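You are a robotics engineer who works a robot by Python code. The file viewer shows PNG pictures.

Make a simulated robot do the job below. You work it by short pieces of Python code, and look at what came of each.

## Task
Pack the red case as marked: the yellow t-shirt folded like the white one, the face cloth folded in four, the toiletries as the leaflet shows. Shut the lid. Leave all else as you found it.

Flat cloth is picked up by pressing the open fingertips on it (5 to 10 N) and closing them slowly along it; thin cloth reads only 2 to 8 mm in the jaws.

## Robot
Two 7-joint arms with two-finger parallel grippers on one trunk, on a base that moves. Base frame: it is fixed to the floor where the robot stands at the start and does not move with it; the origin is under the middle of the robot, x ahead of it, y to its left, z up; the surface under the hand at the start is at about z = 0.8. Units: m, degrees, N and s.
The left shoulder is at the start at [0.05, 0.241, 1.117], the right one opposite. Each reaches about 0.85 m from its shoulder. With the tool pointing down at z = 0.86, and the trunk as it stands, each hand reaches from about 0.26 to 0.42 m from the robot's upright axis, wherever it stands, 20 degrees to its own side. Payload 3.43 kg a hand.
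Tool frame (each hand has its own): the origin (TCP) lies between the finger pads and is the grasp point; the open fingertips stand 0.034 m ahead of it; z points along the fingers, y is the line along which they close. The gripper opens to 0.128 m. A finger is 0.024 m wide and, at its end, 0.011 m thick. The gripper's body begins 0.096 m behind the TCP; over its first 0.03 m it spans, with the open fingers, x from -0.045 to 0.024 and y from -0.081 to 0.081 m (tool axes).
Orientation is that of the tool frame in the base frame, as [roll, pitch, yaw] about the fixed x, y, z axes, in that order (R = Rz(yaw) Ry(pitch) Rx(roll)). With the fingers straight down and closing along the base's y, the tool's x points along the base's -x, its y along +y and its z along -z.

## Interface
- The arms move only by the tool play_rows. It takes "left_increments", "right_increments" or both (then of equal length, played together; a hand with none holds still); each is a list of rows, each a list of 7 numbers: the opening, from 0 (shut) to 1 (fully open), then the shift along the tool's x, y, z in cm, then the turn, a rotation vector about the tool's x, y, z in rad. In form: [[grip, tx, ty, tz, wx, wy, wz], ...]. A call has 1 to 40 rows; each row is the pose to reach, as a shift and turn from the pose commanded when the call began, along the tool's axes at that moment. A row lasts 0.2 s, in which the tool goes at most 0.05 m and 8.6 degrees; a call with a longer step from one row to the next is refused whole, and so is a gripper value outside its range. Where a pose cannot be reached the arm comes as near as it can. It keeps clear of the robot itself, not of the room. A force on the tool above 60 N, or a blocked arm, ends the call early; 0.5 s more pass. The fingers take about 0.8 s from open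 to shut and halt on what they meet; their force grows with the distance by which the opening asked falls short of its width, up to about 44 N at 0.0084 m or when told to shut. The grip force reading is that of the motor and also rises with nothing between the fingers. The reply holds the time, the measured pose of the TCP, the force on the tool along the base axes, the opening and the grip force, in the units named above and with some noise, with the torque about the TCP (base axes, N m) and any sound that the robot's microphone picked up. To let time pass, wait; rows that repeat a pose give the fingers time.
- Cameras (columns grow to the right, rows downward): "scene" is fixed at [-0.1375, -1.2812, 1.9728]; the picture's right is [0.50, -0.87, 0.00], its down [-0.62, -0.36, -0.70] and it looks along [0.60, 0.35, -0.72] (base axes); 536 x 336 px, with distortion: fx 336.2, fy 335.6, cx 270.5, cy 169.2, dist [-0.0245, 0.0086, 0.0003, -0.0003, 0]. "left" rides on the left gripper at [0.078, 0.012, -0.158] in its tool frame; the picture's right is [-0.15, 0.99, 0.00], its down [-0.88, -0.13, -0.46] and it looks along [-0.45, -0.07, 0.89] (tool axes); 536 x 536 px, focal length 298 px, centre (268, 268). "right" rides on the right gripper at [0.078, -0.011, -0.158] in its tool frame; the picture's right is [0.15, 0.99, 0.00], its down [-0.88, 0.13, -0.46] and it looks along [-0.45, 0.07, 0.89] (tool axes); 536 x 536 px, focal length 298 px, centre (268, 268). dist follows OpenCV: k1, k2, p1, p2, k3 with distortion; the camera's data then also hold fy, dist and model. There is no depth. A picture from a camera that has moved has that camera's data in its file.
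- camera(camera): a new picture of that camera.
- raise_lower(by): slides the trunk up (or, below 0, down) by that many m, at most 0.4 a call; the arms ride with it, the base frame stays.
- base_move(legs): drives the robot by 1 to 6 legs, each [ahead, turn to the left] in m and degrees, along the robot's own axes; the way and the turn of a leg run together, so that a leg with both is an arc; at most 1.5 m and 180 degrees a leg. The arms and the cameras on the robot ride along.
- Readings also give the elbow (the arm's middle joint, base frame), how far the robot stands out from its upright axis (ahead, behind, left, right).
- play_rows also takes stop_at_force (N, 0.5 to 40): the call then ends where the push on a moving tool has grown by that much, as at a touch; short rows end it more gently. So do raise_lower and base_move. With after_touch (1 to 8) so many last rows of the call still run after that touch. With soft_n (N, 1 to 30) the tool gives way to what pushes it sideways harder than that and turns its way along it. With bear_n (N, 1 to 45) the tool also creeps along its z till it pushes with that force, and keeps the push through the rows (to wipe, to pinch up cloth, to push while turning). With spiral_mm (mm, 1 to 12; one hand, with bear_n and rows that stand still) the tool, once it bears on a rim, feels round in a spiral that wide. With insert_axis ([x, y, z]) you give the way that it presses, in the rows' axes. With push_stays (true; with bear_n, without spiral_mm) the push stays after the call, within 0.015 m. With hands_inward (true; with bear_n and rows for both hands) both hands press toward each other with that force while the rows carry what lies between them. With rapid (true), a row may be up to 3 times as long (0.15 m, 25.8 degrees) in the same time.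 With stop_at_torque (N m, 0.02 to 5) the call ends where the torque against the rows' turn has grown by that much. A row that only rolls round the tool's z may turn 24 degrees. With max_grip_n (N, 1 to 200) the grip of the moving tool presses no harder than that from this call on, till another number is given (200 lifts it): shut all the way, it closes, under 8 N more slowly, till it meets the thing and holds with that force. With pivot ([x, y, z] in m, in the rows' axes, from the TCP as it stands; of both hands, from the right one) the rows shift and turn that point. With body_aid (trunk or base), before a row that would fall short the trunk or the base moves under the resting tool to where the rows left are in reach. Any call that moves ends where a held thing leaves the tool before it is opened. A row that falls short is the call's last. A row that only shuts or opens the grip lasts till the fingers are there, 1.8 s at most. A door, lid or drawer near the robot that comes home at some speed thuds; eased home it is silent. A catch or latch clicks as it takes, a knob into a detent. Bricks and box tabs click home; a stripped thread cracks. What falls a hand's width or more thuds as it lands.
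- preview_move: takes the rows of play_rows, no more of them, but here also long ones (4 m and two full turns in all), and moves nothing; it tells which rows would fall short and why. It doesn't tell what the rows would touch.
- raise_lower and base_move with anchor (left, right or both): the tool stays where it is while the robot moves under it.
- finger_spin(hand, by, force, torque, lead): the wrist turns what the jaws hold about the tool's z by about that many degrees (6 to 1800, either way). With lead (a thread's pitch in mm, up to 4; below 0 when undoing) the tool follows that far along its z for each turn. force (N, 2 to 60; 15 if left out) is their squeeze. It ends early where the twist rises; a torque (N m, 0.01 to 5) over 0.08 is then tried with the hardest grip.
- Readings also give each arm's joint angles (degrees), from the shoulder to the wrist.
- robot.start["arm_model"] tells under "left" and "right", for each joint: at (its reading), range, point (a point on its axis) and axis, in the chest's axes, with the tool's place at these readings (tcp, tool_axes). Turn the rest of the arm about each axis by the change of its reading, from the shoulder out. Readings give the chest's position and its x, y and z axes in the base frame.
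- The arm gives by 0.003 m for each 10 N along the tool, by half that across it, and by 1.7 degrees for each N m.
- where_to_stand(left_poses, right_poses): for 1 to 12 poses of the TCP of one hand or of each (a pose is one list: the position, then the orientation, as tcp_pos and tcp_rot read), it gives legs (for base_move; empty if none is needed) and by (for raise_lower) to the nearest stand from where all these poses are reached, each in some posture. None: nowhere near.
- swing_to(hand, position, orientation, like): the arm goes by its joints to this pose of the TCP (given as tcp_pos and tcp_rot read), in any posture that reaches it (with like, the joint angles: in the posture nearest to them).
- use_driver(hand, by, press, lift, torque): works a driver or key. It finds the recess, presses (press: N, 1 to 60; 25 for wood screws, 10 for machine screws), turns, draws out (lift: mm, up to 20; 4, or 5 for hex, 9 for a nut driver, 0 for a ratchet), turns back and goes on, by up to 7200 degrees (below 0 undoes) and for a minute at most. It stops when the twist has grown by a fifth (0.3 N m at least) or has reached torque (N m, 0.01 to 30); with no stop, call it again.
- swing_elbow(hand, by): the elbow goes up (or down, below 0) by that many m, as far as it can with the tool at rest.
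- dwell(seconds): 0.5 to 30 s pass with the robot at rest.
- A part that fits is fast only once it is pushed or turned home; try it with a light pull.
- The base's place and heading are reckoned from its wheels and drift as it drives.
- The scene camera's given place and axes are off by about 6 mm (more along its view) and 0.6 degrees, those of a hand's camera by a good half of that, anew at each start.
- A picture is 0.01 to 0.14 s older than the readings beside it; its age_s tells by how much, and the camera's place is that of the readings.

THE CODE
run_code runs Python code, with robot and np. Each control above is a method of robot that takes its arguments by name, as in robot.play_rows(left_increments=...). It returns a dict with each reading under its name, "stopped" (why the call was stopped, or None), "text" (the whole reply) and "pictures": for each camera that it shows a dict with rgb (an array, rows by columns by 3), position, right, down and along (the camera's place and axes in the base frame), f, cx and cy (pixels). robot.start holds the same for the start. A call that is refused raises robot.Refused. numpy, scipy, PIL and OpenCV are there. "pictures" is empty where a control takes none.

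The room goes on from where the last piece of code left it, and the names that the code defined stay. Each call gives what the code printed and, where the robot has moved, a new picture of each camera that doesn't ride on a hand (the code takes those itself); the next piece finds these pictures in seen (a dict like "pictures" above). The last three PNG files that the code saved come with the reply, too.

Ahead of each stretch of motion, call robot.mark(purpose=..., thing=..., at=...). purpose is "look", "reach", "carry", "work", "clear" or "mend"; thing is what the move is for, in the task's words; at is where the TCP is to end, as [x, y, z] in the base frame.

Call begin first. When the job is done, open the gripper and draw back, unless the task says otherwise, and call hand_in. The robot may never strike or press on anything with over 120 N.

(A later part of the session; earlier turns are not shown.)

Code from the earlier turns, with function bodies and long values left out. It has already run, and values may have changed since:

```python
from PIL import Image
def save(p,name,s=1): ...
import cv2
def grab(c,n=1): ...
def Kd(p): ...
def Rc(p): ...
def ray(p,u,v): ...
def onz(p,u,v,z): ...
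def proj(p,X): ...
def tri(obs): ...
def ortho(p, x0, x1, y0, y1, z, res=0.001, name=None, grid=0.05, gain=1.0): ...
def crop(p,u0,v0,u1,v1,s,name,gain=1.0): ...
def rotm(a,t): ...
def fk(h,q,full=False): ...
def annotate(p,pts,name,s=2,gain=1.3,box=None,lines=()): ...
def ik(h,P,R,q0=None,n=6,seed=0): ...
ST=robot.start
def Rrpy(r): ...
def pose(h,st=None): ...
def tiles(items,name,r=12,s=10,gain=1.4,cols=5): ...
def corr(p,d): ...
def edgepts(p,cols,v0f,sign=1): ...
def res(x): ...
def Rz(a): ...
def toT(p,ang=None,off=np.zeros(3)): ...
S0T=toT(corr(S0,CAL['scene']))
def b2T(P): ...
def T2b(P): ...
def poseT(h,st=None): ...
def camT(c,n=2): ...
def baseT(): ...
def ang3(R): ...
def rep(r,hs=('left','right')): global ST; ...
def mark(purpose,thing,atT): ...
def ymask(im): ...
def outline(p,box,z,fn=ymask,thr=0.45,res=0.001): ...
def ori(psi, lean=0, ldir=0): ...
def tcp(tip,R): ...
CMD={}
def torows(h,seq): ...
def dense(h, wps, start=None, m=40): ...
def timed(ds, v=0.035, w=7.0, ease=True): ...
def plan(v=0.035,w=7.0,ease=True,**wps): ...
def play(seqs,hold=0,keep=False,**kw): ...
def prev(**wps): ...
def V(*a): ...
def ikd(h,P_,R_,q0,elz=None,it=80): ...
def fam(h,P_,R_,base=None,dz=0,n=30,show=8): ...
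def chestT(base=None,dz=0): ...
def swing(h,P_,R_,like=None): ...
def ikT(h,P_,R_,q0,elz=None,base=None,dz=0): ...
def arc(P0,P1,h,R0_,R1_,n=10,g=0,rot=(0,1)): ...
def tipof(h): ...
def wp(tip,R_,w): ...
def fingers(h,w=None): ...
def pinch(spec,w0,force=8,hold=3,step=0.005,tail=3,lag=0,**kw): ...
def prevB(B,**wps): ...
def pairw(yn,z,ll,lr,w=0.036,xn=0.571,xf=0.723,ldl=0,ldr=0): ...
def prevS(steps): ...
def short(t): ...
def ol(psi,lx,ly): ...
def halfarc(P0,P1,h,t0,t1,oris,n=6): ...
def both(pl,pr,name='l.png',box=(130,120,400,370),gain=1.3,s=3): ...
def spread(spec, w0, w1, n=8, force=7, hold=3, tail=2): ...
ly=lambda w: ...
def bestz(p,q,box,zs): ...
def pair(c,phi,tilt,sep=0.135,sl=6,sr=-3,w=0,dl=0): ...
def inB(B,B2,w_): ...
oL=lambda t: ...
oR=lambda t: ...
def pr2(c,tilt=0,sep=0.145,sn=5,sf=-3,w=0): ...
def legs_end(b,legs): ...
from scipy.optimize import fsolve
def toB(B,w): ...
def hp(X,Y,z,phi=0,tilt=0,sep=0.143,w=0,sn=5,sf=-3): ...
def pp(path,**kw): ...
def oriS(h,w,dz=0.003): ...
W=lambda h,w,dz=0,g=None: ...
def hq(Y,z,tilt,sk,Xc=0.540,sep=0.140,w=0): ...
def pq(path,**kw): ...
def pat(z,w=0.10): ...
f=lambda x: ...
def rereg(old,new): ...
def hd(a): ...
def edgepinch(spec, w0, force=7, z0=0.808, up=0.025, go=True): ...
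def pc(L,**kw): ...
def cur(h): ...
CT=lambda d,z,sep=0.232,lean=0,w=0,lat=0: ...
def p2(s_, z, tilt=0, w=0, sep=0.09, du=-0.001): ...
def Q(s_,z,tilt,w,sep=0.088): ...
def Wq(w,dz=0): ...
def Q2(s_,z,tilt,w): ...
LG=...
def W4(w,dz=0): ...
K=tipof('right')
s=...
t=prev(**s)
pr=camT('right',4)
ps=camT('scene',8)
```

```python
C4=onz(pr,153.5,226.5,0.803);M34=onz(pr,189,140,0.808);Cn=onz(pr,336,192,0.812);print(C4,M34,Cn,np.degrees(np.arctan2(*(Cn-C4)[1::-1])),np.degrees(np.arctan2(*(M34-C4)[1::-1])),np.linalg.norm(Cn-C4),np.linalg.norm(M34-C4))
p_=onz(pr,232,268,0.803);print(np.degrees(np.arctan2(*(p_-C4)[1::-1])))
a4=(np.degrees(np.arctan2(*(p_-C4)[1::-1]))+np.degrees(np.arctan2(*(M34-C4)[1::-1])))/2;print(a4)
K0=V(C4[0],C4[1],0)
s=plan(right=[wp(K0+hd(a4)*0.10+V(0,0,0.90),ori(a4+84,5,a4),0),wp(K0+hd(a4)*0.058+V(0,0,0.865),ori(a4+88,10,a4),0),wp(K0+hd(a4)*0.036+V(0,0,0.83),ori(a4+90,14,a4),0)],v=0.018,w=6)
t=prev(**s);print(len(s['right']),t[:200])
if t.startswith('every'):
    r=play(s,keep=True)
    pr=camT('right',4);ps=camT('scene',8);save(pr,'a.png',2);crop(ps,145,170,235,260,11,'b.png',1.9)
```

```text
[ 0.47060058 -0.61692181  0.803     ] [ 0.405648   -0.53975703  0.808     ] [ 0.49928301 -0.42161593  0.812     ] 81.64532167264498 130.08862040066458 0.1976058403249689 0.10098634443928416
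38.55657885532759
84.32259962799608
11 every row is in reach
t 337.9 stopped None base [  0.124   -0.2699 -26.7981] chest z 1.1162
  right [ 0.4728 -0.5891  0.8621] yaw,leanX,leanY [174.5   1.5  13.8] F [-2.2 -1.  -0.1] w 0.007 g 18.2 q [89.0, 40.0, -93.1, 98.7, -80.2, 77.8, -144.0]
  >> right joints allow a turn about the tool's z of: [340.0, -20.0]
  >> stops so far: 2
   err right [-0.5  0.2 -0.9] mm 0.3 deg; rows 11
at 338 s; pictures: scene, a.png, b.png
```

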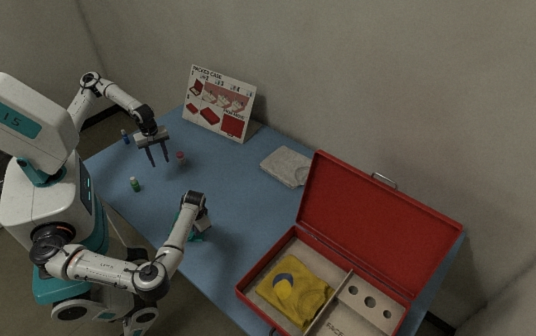

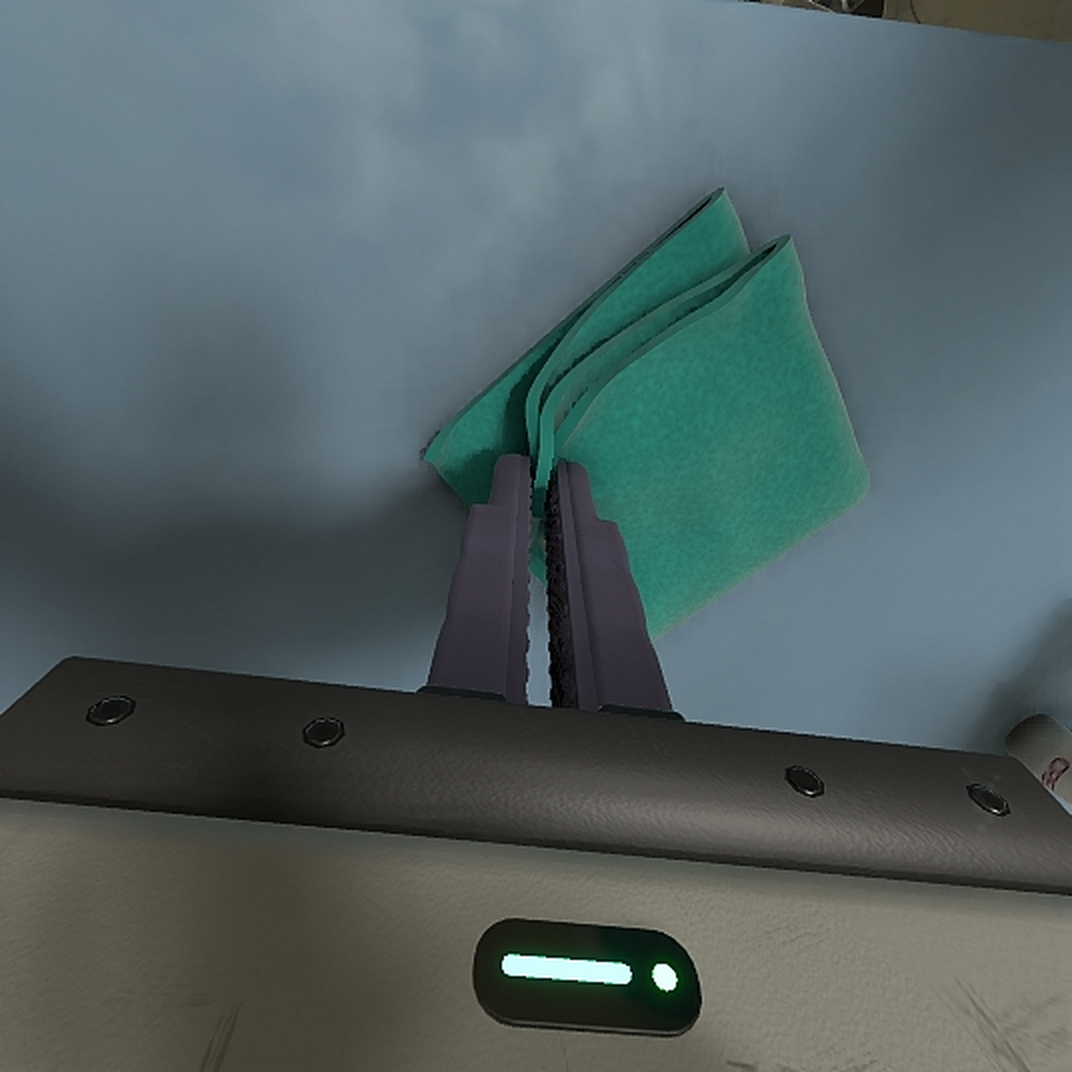

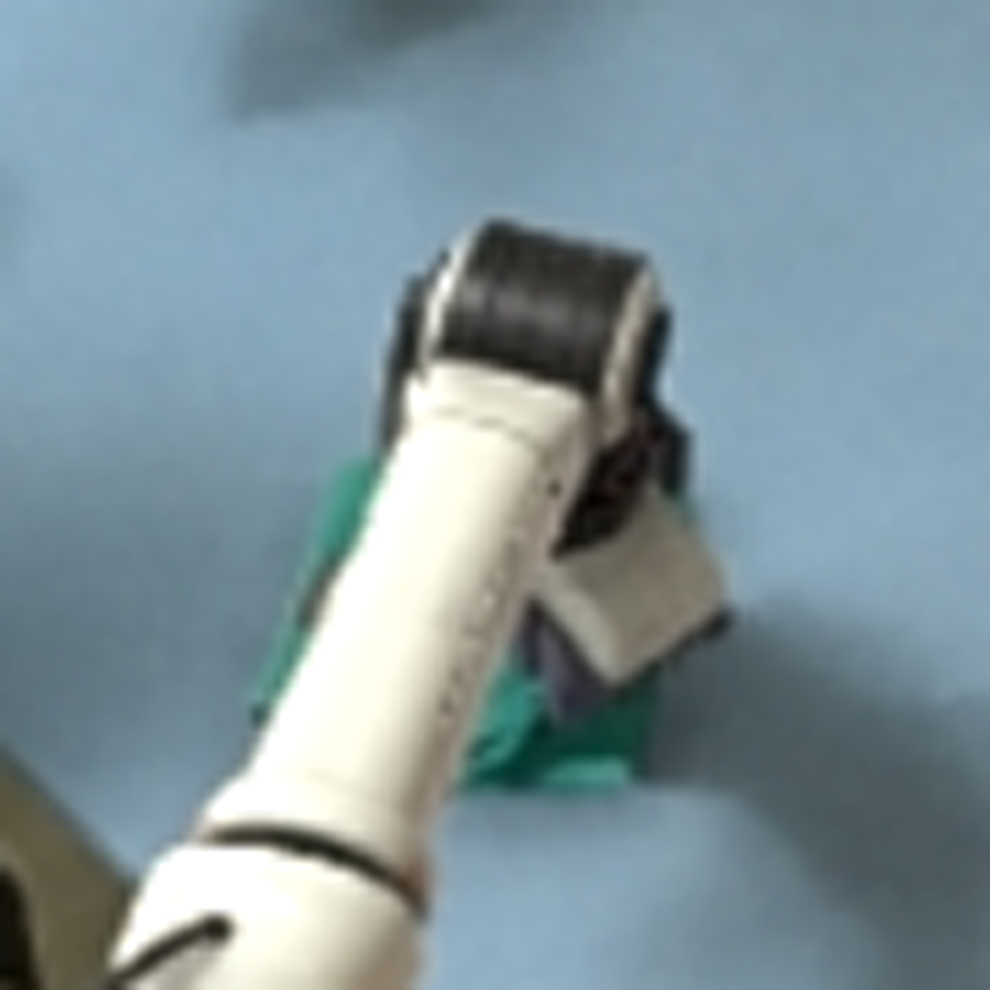

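```python
mark('carry','face cloth',V(0.47,-1.285,0.855))
s=plan(right=[wp(K0+hd(a4)*0.075+V(0,0,0.90),ori(a4+84,6,a4),0),wp(K0+hd(a4)*0.10+V(-0.005,0,0.99),ori(152),0),wp(V(0.455,-0.53,1.08),ori(120),0),wp(V(0.425,-0.545,1.145),ori(75),0)],v=0.03,w=7)
t=prev(**s);print(len(s['right']),t[:200])
if t.startswith('every'):
    r=play(s,keep=True)
    r=robot.base_move(legs=[[-0.14,0]]);CMD.clear();rep(r,['left','right'])
    pl=camT('left',4);pr=camT('right',2);ps=camT('scene',3);save(pl,'a.png',2);save(pr,'b.png',1.5)
```

```text
19 every row is in reach
t 342.2 stopped None base [  0.124   -0.2699 -26.7981] chest z 1.1163
  right [ 0.4247 -0.5446  1.1791] yaw,leanX,leanY [74.9  0.  -0. ] F [-1.4 -2.4 -0.8] w 0.007 g 17.6 q [136.4, 25.8, -97.2, 86.6, -48.7, 105.3, -37.8]
  >> right joints allow a turn about the tool's z of: [240.0, -140.0]
  >> stops so far: 2
   err right [-0.3  0.4  0.1] mm 0.1 deg; rows 19
t 343.8 stopped None base [ 2.70000e-03 -2.10800e-01 -2.63981e+01] chest z 1.1164
  left [ 0.45   -0.1842  0.9577] yaw,leanX,leanY [-1.099e+02  1.000e-01  1.000e-01] F [-0.9  0.5 -2.2] w 0.0493 g 0.0 q [121.0, 52.6, -111.7, 117.9, -72.3, 84.9, -22.4]
  right [ 0.3007 -0.4813  1.179 ] yaw,leanX,leanY [75.2  0.1 -0. ] F [ 0.5 -0.9 -2.1] w 0.007 g 17.7 q [136.4, 25.8, -97.2, 86.6, -48.7, 105.3, -37.9]
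  >> stops so far: 2
at 344 s; pictures: scene, a.png, b.png
```

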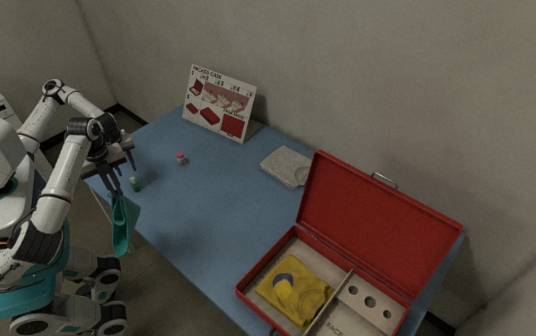

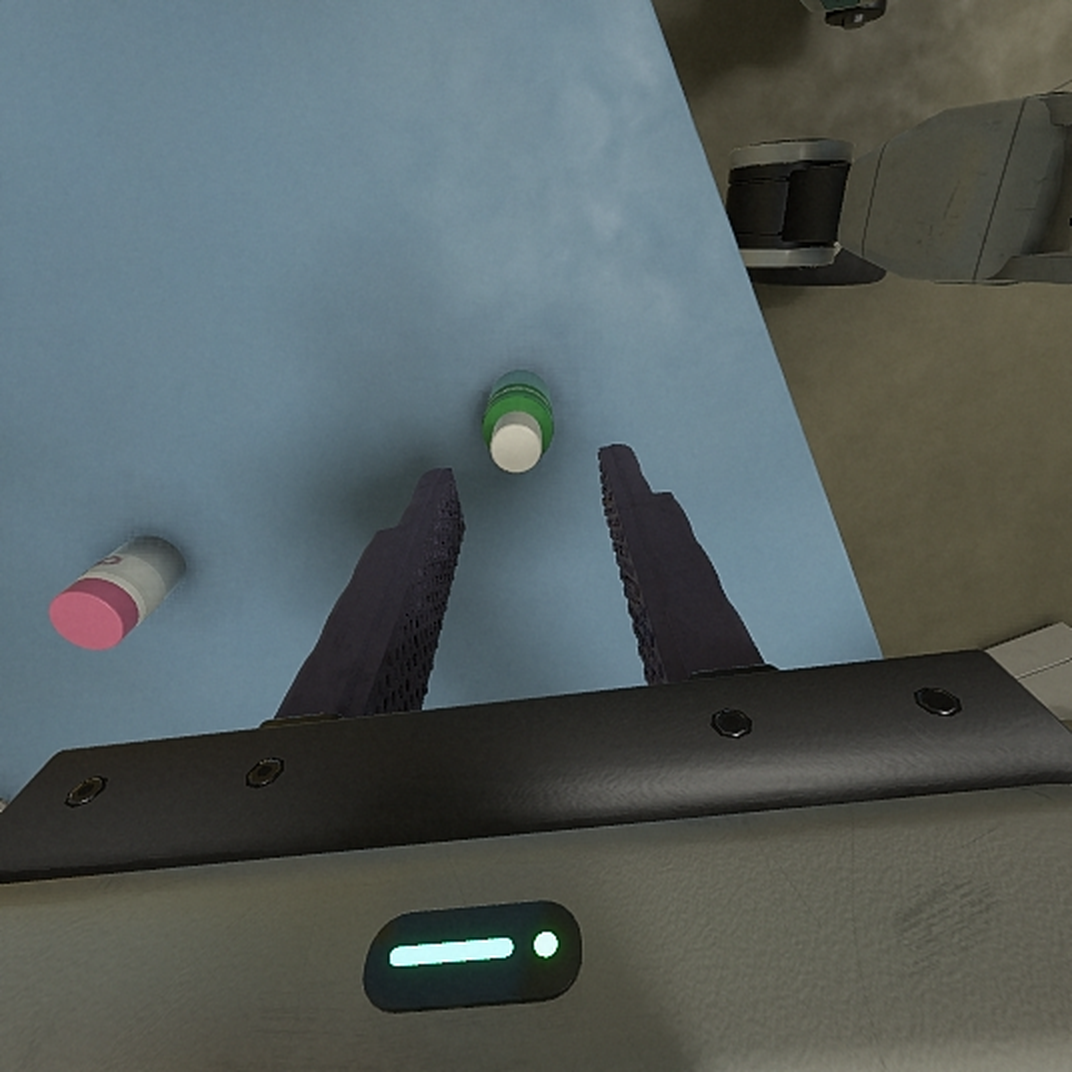

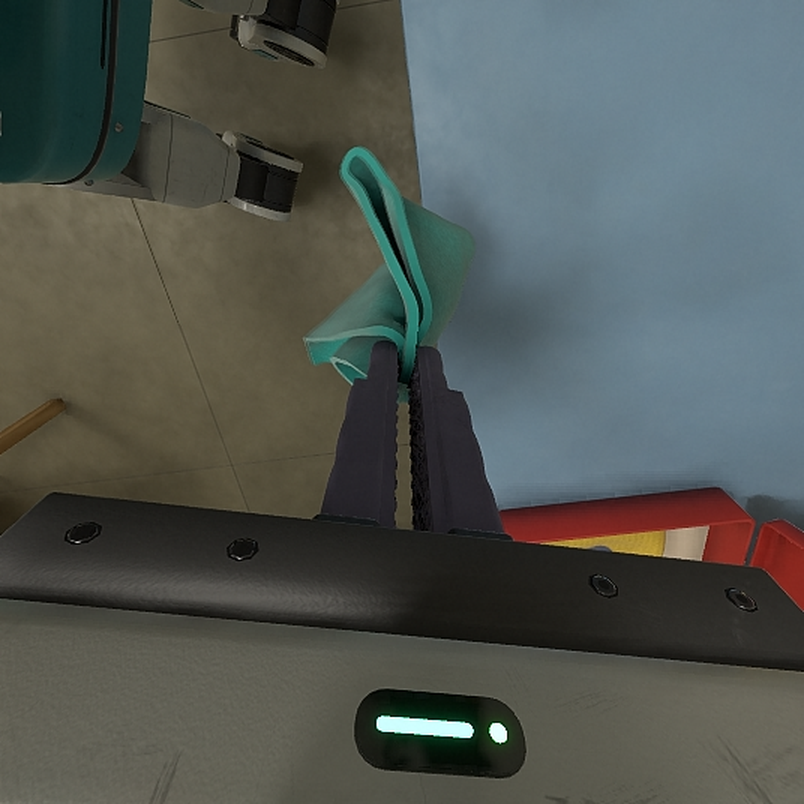

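```python
print('leg',onz(pr,42,270,0.0),onz(pr,0,296,0.15),onz(pr,0,296,0.3))
def circ(p,c,r,z,n=48):
    a=np.linspace(0,2*np.pi,n);return proj(p,np.stack([c[0]+r*np.cos(a),c[1]+r*np.sin(a),np.full(n,z)],1))
def overlay(p,box,s,items,name,gain=1.2):
    u0,v0,u1,v1=box;im=np.clip(p['rgb'][v0:v1,u0:u1]*gain,0,255).astype(np.uint8);im=cv2.resize(im,None,fx=s,fy=s,interpolation=cv2.INTER_CUBIC)
    for c,r_,z in items:
        uv=(circ(p,c,r_,z)-[u0,v0]+0.5)*s-0.5;cv2.polylines(im,[np.round(uv*16).astype(np.int32)],False,(255,0,0),1,cv2.LINE_AA,4)
    if name: Image.fromarray(im).save(name)
    return im
def capfit(p,box,test):
    u0,v0,u1,v1=box;im=p['rgb'][v0:v1,u0:u1].astype(np.float32);m=test(im);ys,xs=np.nonzero(m);return xs.mean()+u0,ys.mean()+v0,m.sum()
g=tri([(pl,257.8,223.0),(LG,428.2,219.8)]);print(g)
Gc=g[0]
a=overlay(pl,(220,170,300,250),10,[(Gc,0.0095,Gc[2]),(Gc,0.0145,0.80),(Gc,0.0145,0.852)],None)
b_=overlay(LG,(370,170,450,250),10,[(Gc,0.0095,Gc[2]),(Gc,0.0145,0.80),(Gc,0.0145,0.852)],None)
Image.fromarray(np.hstack([a,b_])).save('a.png')
```

```text
leg [-0.90311097 -0.96014661  0.        ] [-1.02548882 -1.00591248  0.15      ] [-0.85608145 -0.92942256  0.3       ]
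(array([ 0.45533194, -0.18674745,  0.87974126]), [[-0.0, 0.3], [0.0, -0.3]])
at 344 s; pictures: a.png
```

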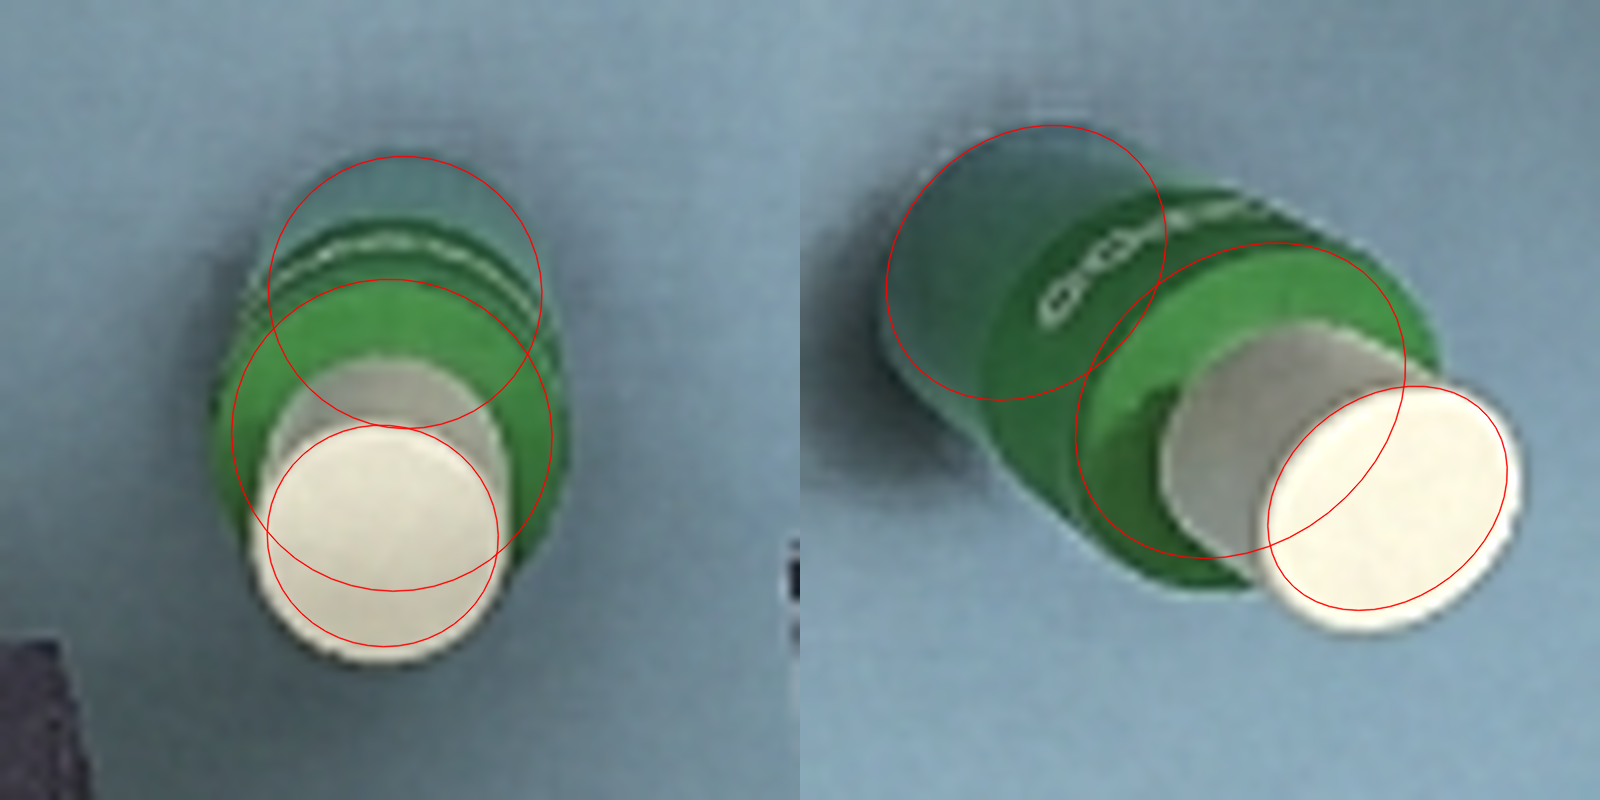

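```python
Gc=V(0.4553,-0.1862,0);RG=ori(-110)
mark('reach','green bottle',Gc+V(0,0,0.897))
s=plan(left=[wp(Gc+V(0,0,0.895),RG,0.042),wp(Gc+V(0,0,0.8635),RG,0.036)],v=0.02,w=6)
r=play(s,keep=True)
r=play({'left':[wp(Gc+V(0,0,0.8635),RG,0)]*2},keep=True,max_grip_n=15)
pl=camT('left',3);crop(pl,200,170,330,290,7,'a.png',1.2)
```

```text
t 345.6 stopped None base [ 2.20000e-03 -2.10500e-01 -2.63981e+01] chest z 1.1163
  left [ 0.455  -0.186   0.8967] yaw,leanX,leanY [-109.9   -0.     0.2] F [-0.1 -0.8 -0.5] w 0.0371 g 0.1 q [113.5, 52.2, -114.8, 118.3, -80.1, 78.5, -21.3]
  >> left joints allow a turn about the tool's z of: [150.0, -200.0]
  >> stops so far: 2
   err left [-0.3  0.2 -0.8] mm 0.2 deg; rows 5
t 347.5 stopped None base [ 2.20000e-03 -2.10500e-01 -2.63981e+01] chest z 1.1163
  left [ 0.455  -0.1861  0.8976] yaw,leanX,leanY [-109.9   -0.     0.2] F [-0.5 -0.5 -0.5] w 0.0199 g 11.9 q [113.6, 52.2, -114.7, 118.3, -79.9, 78.6, -21.3]
  >> left joints allow a turn about the tool's z of: [150.0, -200.0]
  >> stops so far: 2
   err left [-0.3  0.1  0.1] mm 0.2 deg; rows 2
at 348 s; pictures: scene, a.png
```

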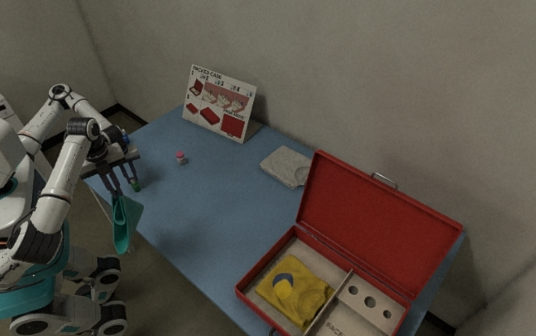

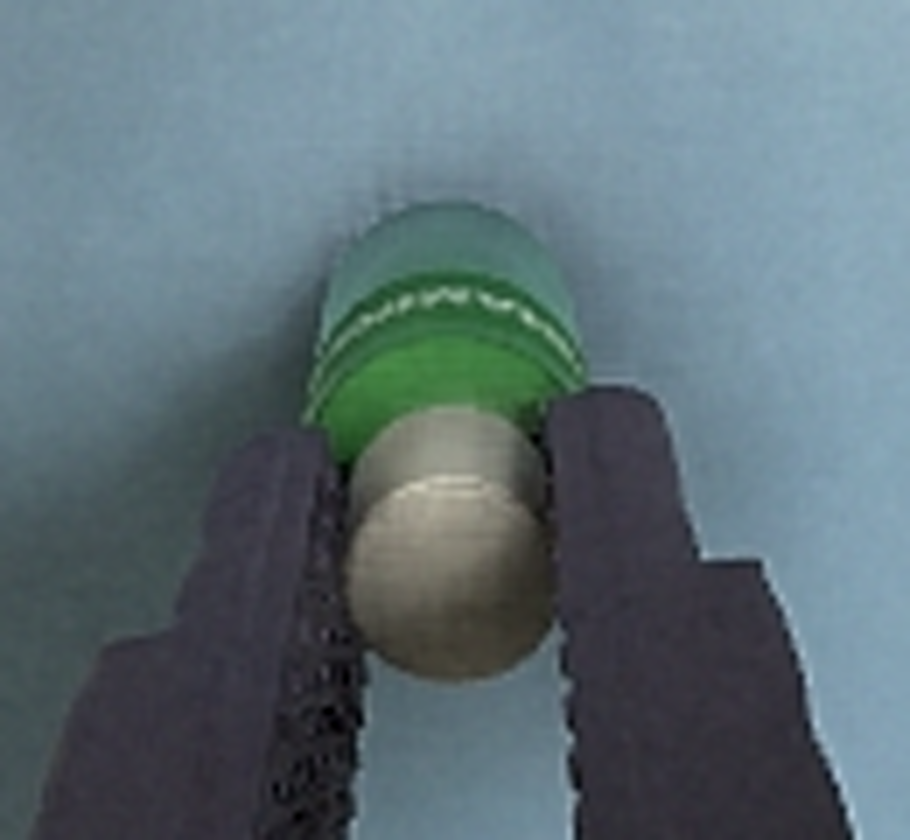

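```python
mark('carry','green bottle and face cloth',V(0.54,-0.91,1.02))
s=plan(left=[wp(Gc+V(0,0,0.985),RG,0)],v=0.03,w=6);r=play(s,keep=True)
ps=camT('scene',6);crop(ps,0,150,300,336,5,'a.png',2.0)
crop(S0T,0,150,536,336,3,'b.png',2.0)
for nm in ('L30','L31','L26'): print(nm,globals()[nm]['position'])
print(ST['text'][-400:])
```

```text
t 349.4 stopped None base [ 2.20000e-03 -2.10500e-01 -2.63981e+01] chest z 1.1161
  left [ 0.4549 -0.1858  1.0192] yaw,leanX,leanY [-109.8   -0.     0.2] F [-0.2 -1.2 -2.7] w 0.0199 g 12.8 q [125.7, 51.0, -106.9, 112.2, -65.5, 92.7, -24.8]
  >> left joints allow a turn about the tool's z of: [150.0, -210.0]
  >> stops so far: 2
   err left [-0.4  0.4  0.2] mm 0.3 deg; rows 6
L30 [ 0.37292554 -0.76961459  0.99677378]
L31 [ 0.38762416 -0.71055646  1.07167233]
L26 [ 0.414062   -0.59270724  0.99934096]
, 86.6, -48.7, 105.3, -37.9]
right_elbow: [-0.075, -0.628, 1.323]
left joints allow a turn about the tool's z of: [150.0, -210.0]
trunk travel left (down, up): [-0.288, 0.113]
robot x, y, heading: [-0.0648, -0.1918, -35.9]
stands out: [0.46, 0.28, 0.54, 0.42]
chest position: [-0.0666, -0.1911, 1.1161]
chest axes: [[0.8081, -0.589, -0.0001], [0.589, 0.8081, 0.0], [0.0001, 0.0, 1.0]]
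stops so far: 2
at 350 s; pictures: scene, a.png, b.png
```

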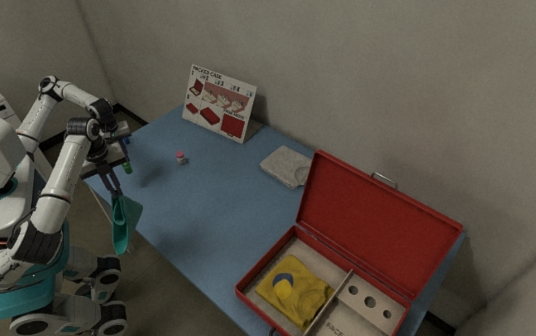

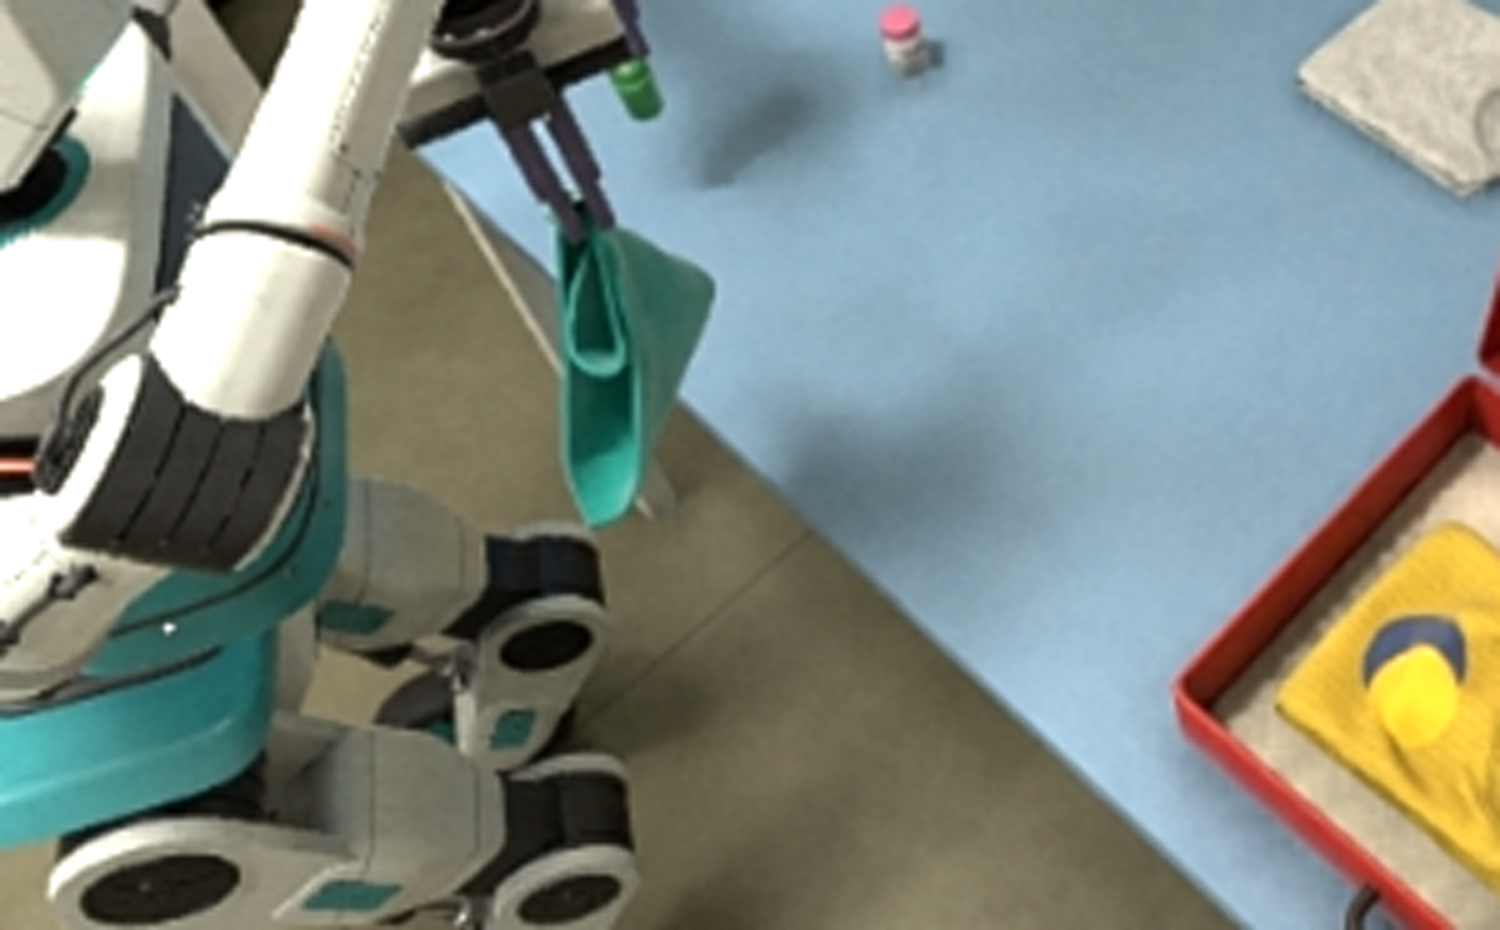

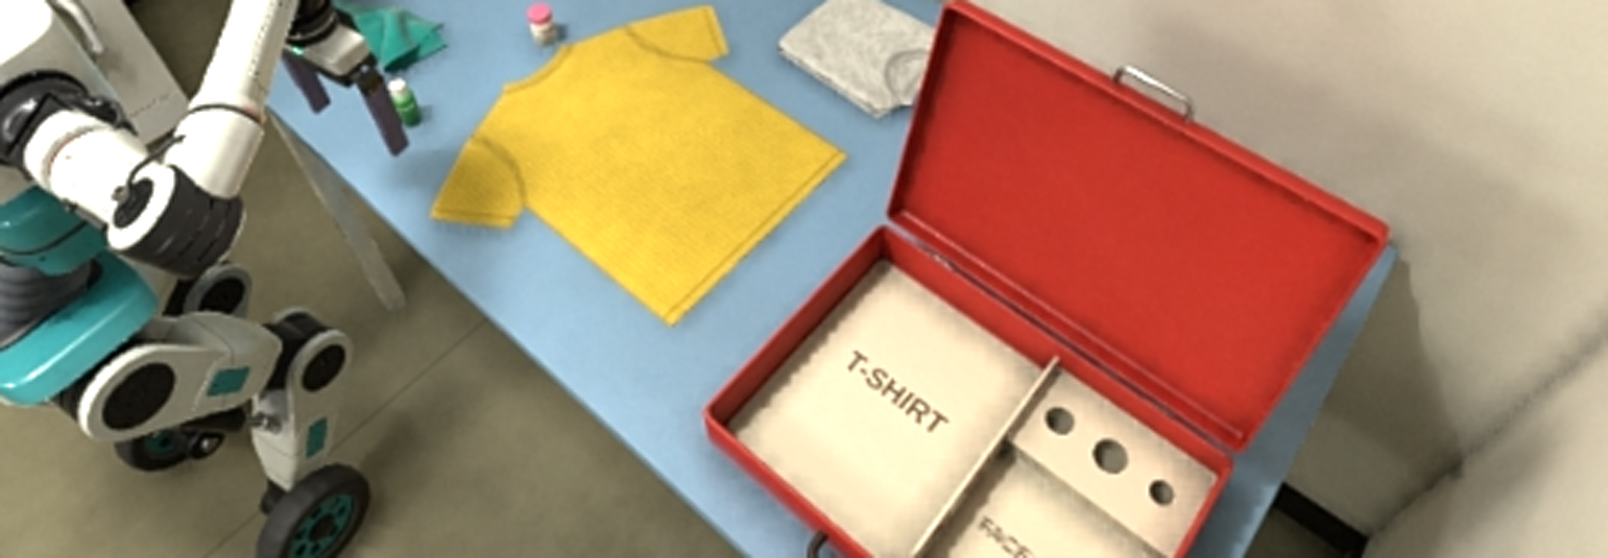

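```python
print('left front leg',onz(ps,131.5,252,0.0),'room corner',onz(ps,457,331.5,0.0),onz(ps,457,328,0.08))
print('knees',onz(ps,117,305,0.42),onz(ps,112,260,0.42),baseT())
B3=(0.145,-1.11,-4)
b=baseT()
f=lambda x:[[0,x[0]-b[2]],[x[1],0],[0.16,B3[2]-x[0]]]
x=fsolve(lambda x:(legs_end(b,f(x))-B3)[:2],[-88,0.8]);legs=[[float(a),float(c)] for a,c in f(x)];print(legs,[np.round(legs_end(b,legs[:i+1]),3).tolist() for i in range(3)])
Bq=B3
cl=[wp(V(0.51,-1.245,1.10),ori(100),0),wp(V(0.57,-1.19,0.93),ori(120),0),wp(V(0.465,-1.29,0.82),ori(135,14,45),0)]
gl=[wp(V(0.60,-1.05,0.98),ori(-130),0),wp(V(0.66,-1.177,0.92),ori(-150),0),wp(V(0.66,-1.177,0.868),ori(-150),0)]
print(short(prevS([(Bq,None,c) for c in cl])))
print(short(prevS([(Bq,g_,wp(V(0.45,-1.38,0.98),ori(135),0)) for g_ in gl])))
```

```text
left front leg [3.56295151e-01 1.37554557e-01 2.22044605e-16] room corner [ 1.25018041 -1.67458695  0.        ] [ 1.22139853 -1.65231317  0.08      ]
knees [ 0.0981291  -0.35258376  0.42      ] [ 0.2091283  -0.12980595  0.42      ] [ 2.20000e-03 -2.10500e-01 -2.63981e+01]
[[0.0, -60.69890563720121], [0.7960567569045962, 0.0], [0.16, 83.0970056372012]] [[0.002, -0.21, -87.097], [0.043, -1.006, -87.097], [0.145, -1.11, -4.0]]
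every row is in reach
every row is in reach
at 350 s; pictures: scene
```

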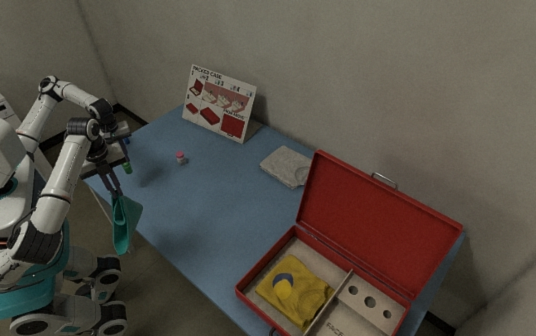

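```python
B3=(0.135,-1.11,-4)
x=fsolve(lambda x:(legs_end(b,f(x))-B3)[:2],[-88,0.8]);legs=[[float(a),float(c)] for a,c in f(x)];print(legs)
r=robot.base_move(legs=legs);CMD.clear();rep(r,['left','right'])
pl=camT('left',3);pr=camT('right',3);ps=camT('scene',3)
ortho(pr,0.30,0.78,-1.45,-1.0,0.805,0.0005,'a.png',gain=1.2);ortho(pl,0.30,0.78,-1.1,-0.65,0.805,0.0005,'b.png',gain=1.2);save(pr,'c.png',1.5)
```

```text
[[0.0, -61.3625722194612], [0.7952037161918242, 0.0], [0.16, 83.7606722194612]]
t 360.9 stopped None base [ 0.1207 -1.0914 -3.2981] chest z 1.1161
  left [ 0.5278 -0.8913  1.0185] yaw,leanX,leanY [-86.7   0.1   0. ] F [-0.5 -0.3 -2.1] w 0.0199 g 12.2 q [125.5, 51.3, -106.7, 112.4, -65.7, 92.6, -25.0]
  right [ 0.5027 -1.2237  1.1786] yaw,leanX,leanY [98.7  0.  -0.1] F [-0.6 -0.4 -2.1] w 0.0066 g 17.3 q [136.3, 25.7, -97.0, 86.6, -48.8, 105.4, -37.9]
  >> stops so far: 2
at 361 s; pictures: scene, a.png, b.png, c.png
```

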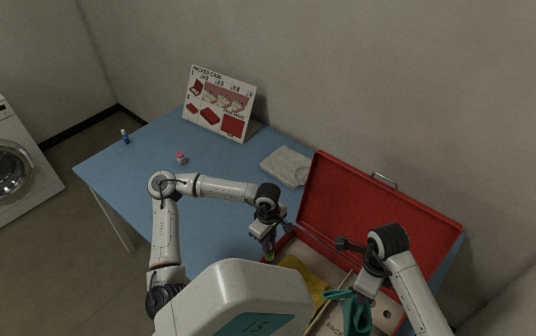

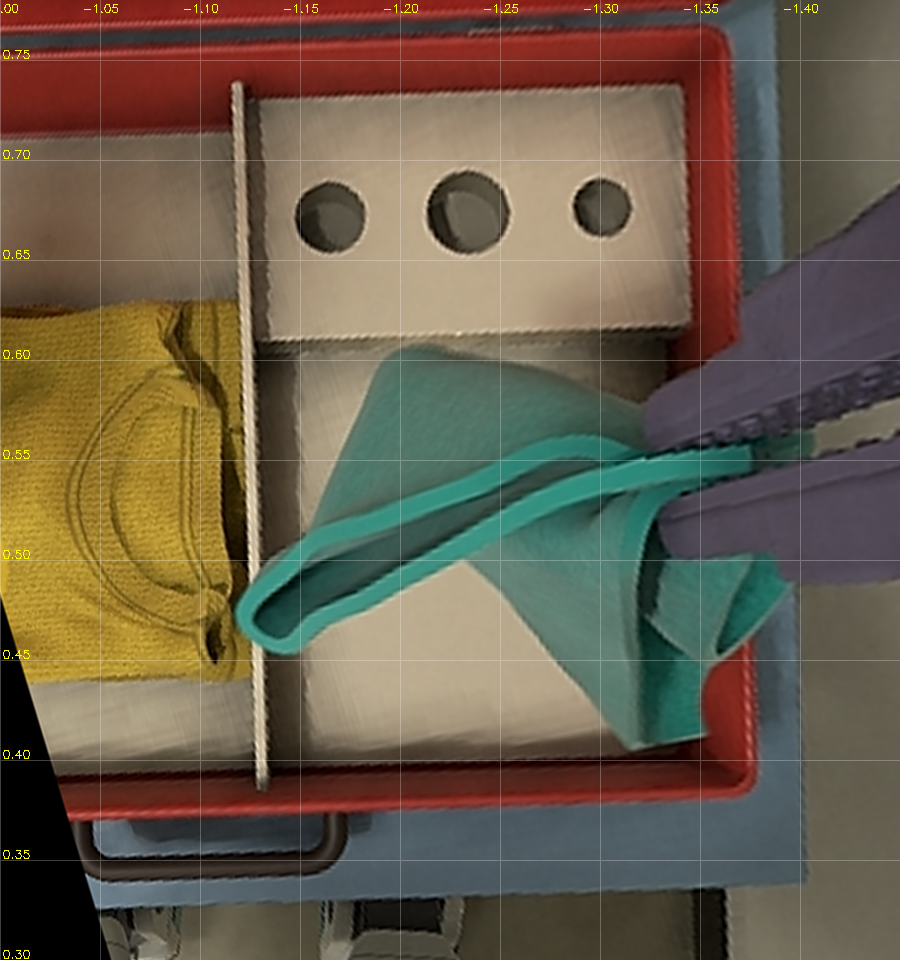

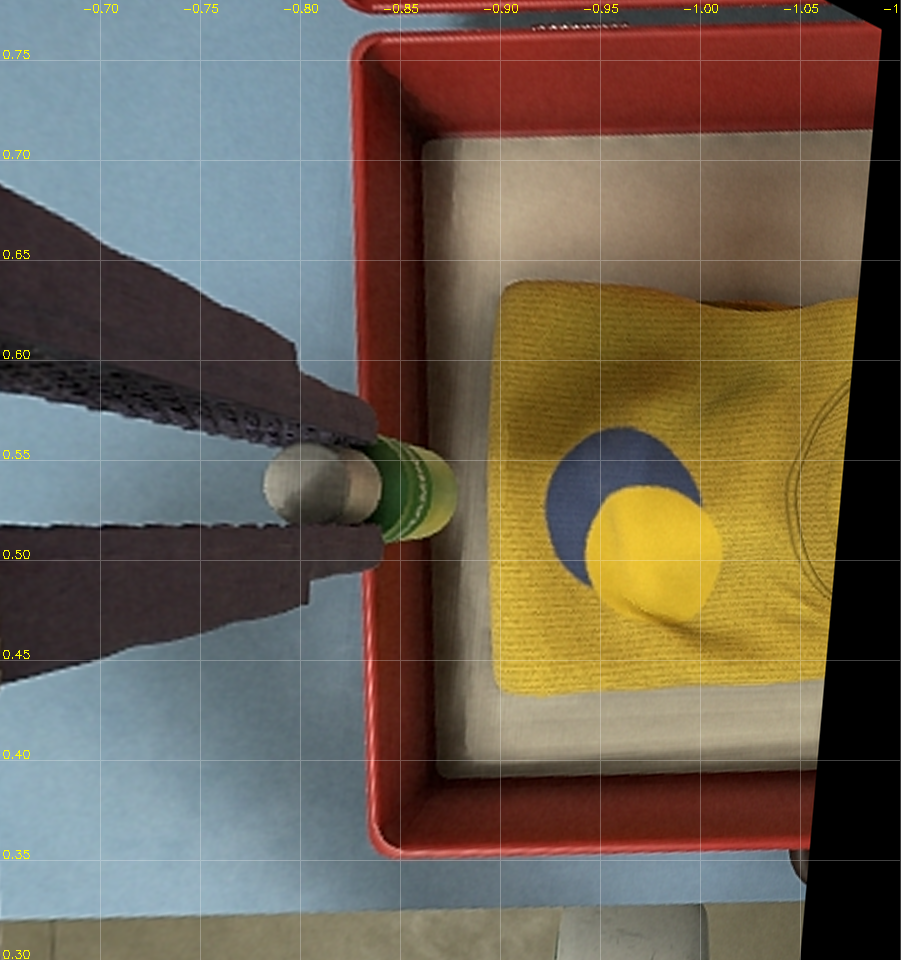

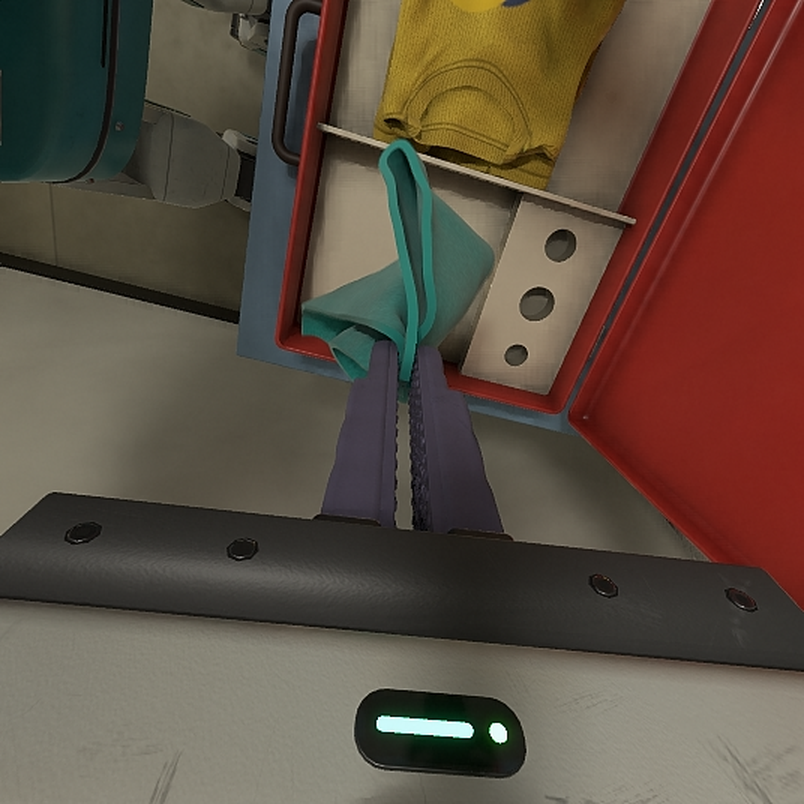

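```python
rereg([(0.710,-0.861),(0.391,-0.869)],[(0.719,-0.875),(0.400,-0.875)])
pl=camT('left',3);pr=camT('right',5);ps=camT('scene',6)
ortho(pr,0.34,0.76,-1.42,-1.08,0.805,0.0004,'a.png',grid=0.02,gain=1.2)
crop(pr,180,170,300,280,8,'b.png',1.3);crop(ps,310,270,400,336,10,'c.png',1.9)
K=tipof('right');print(K)
for z in (0.905,0.915,0.925):
    a=onz(pr,202.5,218,z);print(z,np.round(a,3),np.round(a-K,3),round(np.linalg.norm(a-K),3))
a=onz(pr,329,174,1.01);print(np.round(a-K,3),np.linalg.norm(a-K))
```

```text
rot -1.4365836355584394 res [[0.1, 0.0], [-0.1, 0.0]] [ 0.1242 -1.0906 -4.7346]
[ 0.502737   -1.23244624  1.14460005]
0.905 [ 0.425 -1.313  0.905] [-0.078 -0.08  -0.24 ] 0.264
0.915 [ 0.426 -1.309  0.915] [-0.077 -0.077 -0.23 ] 0.254
0.925 [ 0.427 -1.305  0.925] [-0.076 -0.073 -0.22 ] 0.243
[ 0.056  0.041 -0.135] 0.15138842720727796
at 364 s; pictures: a.png, b.png, c.png
```

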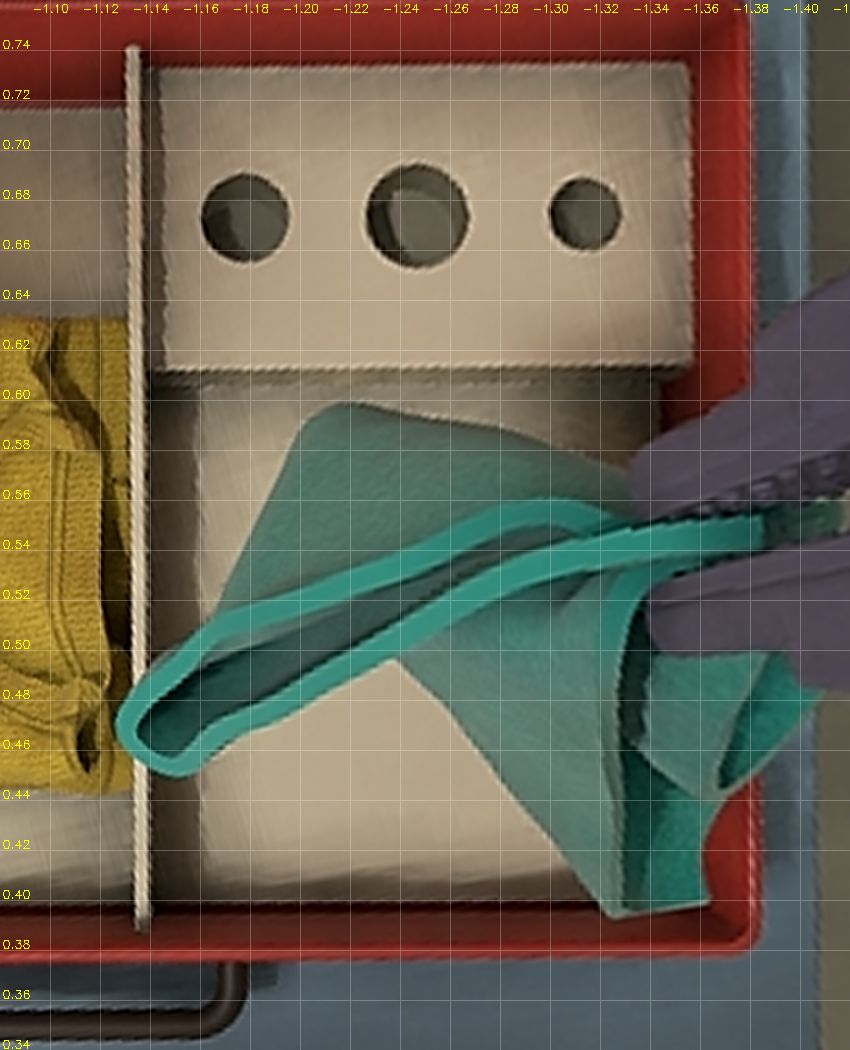

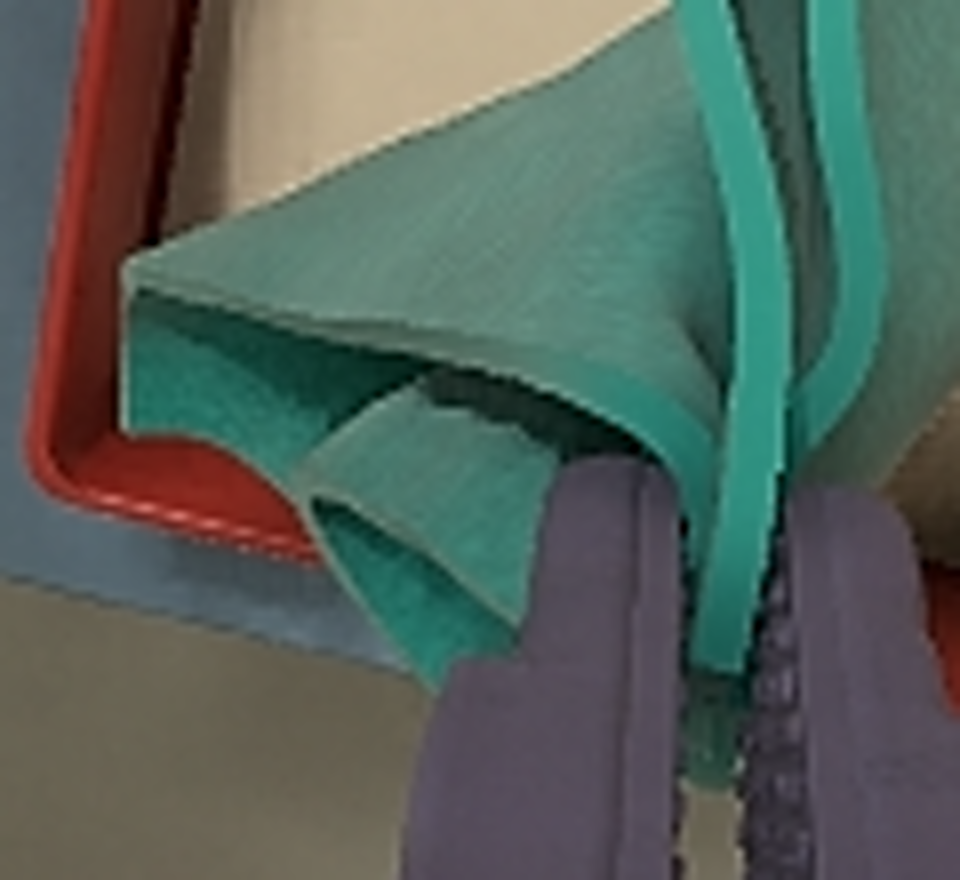

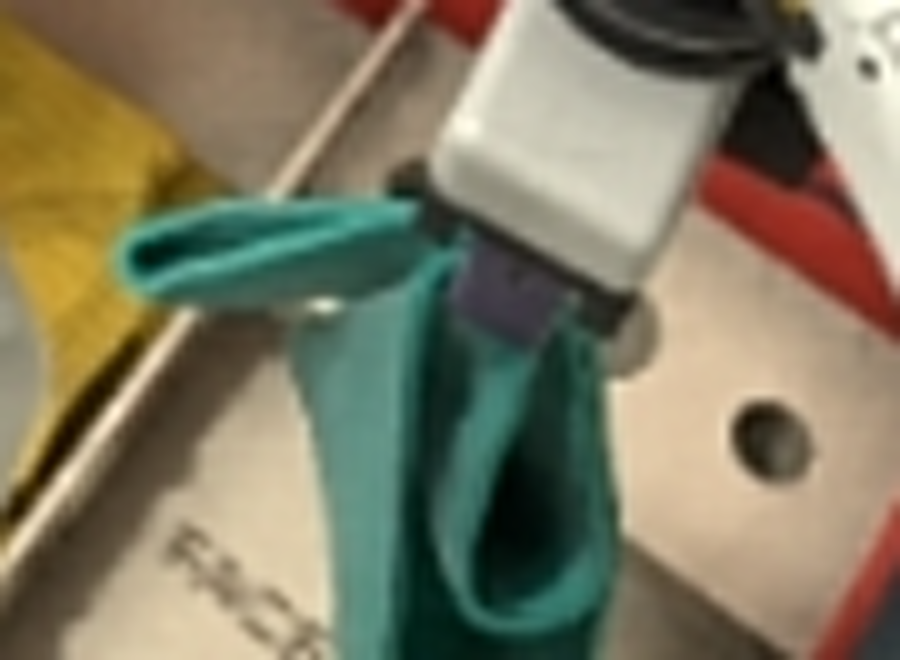

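```python
mark('carry','face cloth',V(0.45,-1.293,0.857))
s=plan(right=[wp(V(0.515,-1.222,1.06),ori(97),0),wp(V(0.518,-1.220,1.0),ori(100),0),wp(V(0.522,-1.218,0.93),ori(113),0)],v=0.02,w=6)
t=prev(**s);print(len(s['right']),t[:200])
if t.startswith('every'):
    r=play(s,keep=True)
    pr=camT('right',4);ps=camT('scene',4);ortho(pr,0.36,0.68,-1.40,-1.10,0.808,0.0003,'a.png',grid=0.02,gain=1.3);crop(ps,300,256,400,336,9,'b.png',1.9)
```

```text
13 every row is in reach
t 366.6 stopped None base [ 0.1243 -1.0906 -4.7346] chest z 1.116
  right [ 0.522  -1.2179  0.9641] yaw,leanX,leanY [ 1.131e+02 -1.000e-01 -0.000e+00] F [-1.3 -1.2 -2.5] w 0.0066 g 18.0 q [116.8, 28.3, -106.0, 106.5, -68.0, 81.3, -44.5]
  >> right joints allow a turn about the tool's z of: [240.0, -130.0]
  >> stops so far: 2
   err right [-0.   0.1  0.1] mm 0.1 deg; rows 13
at 367 s; pictures: scene, a.png, b.png
```

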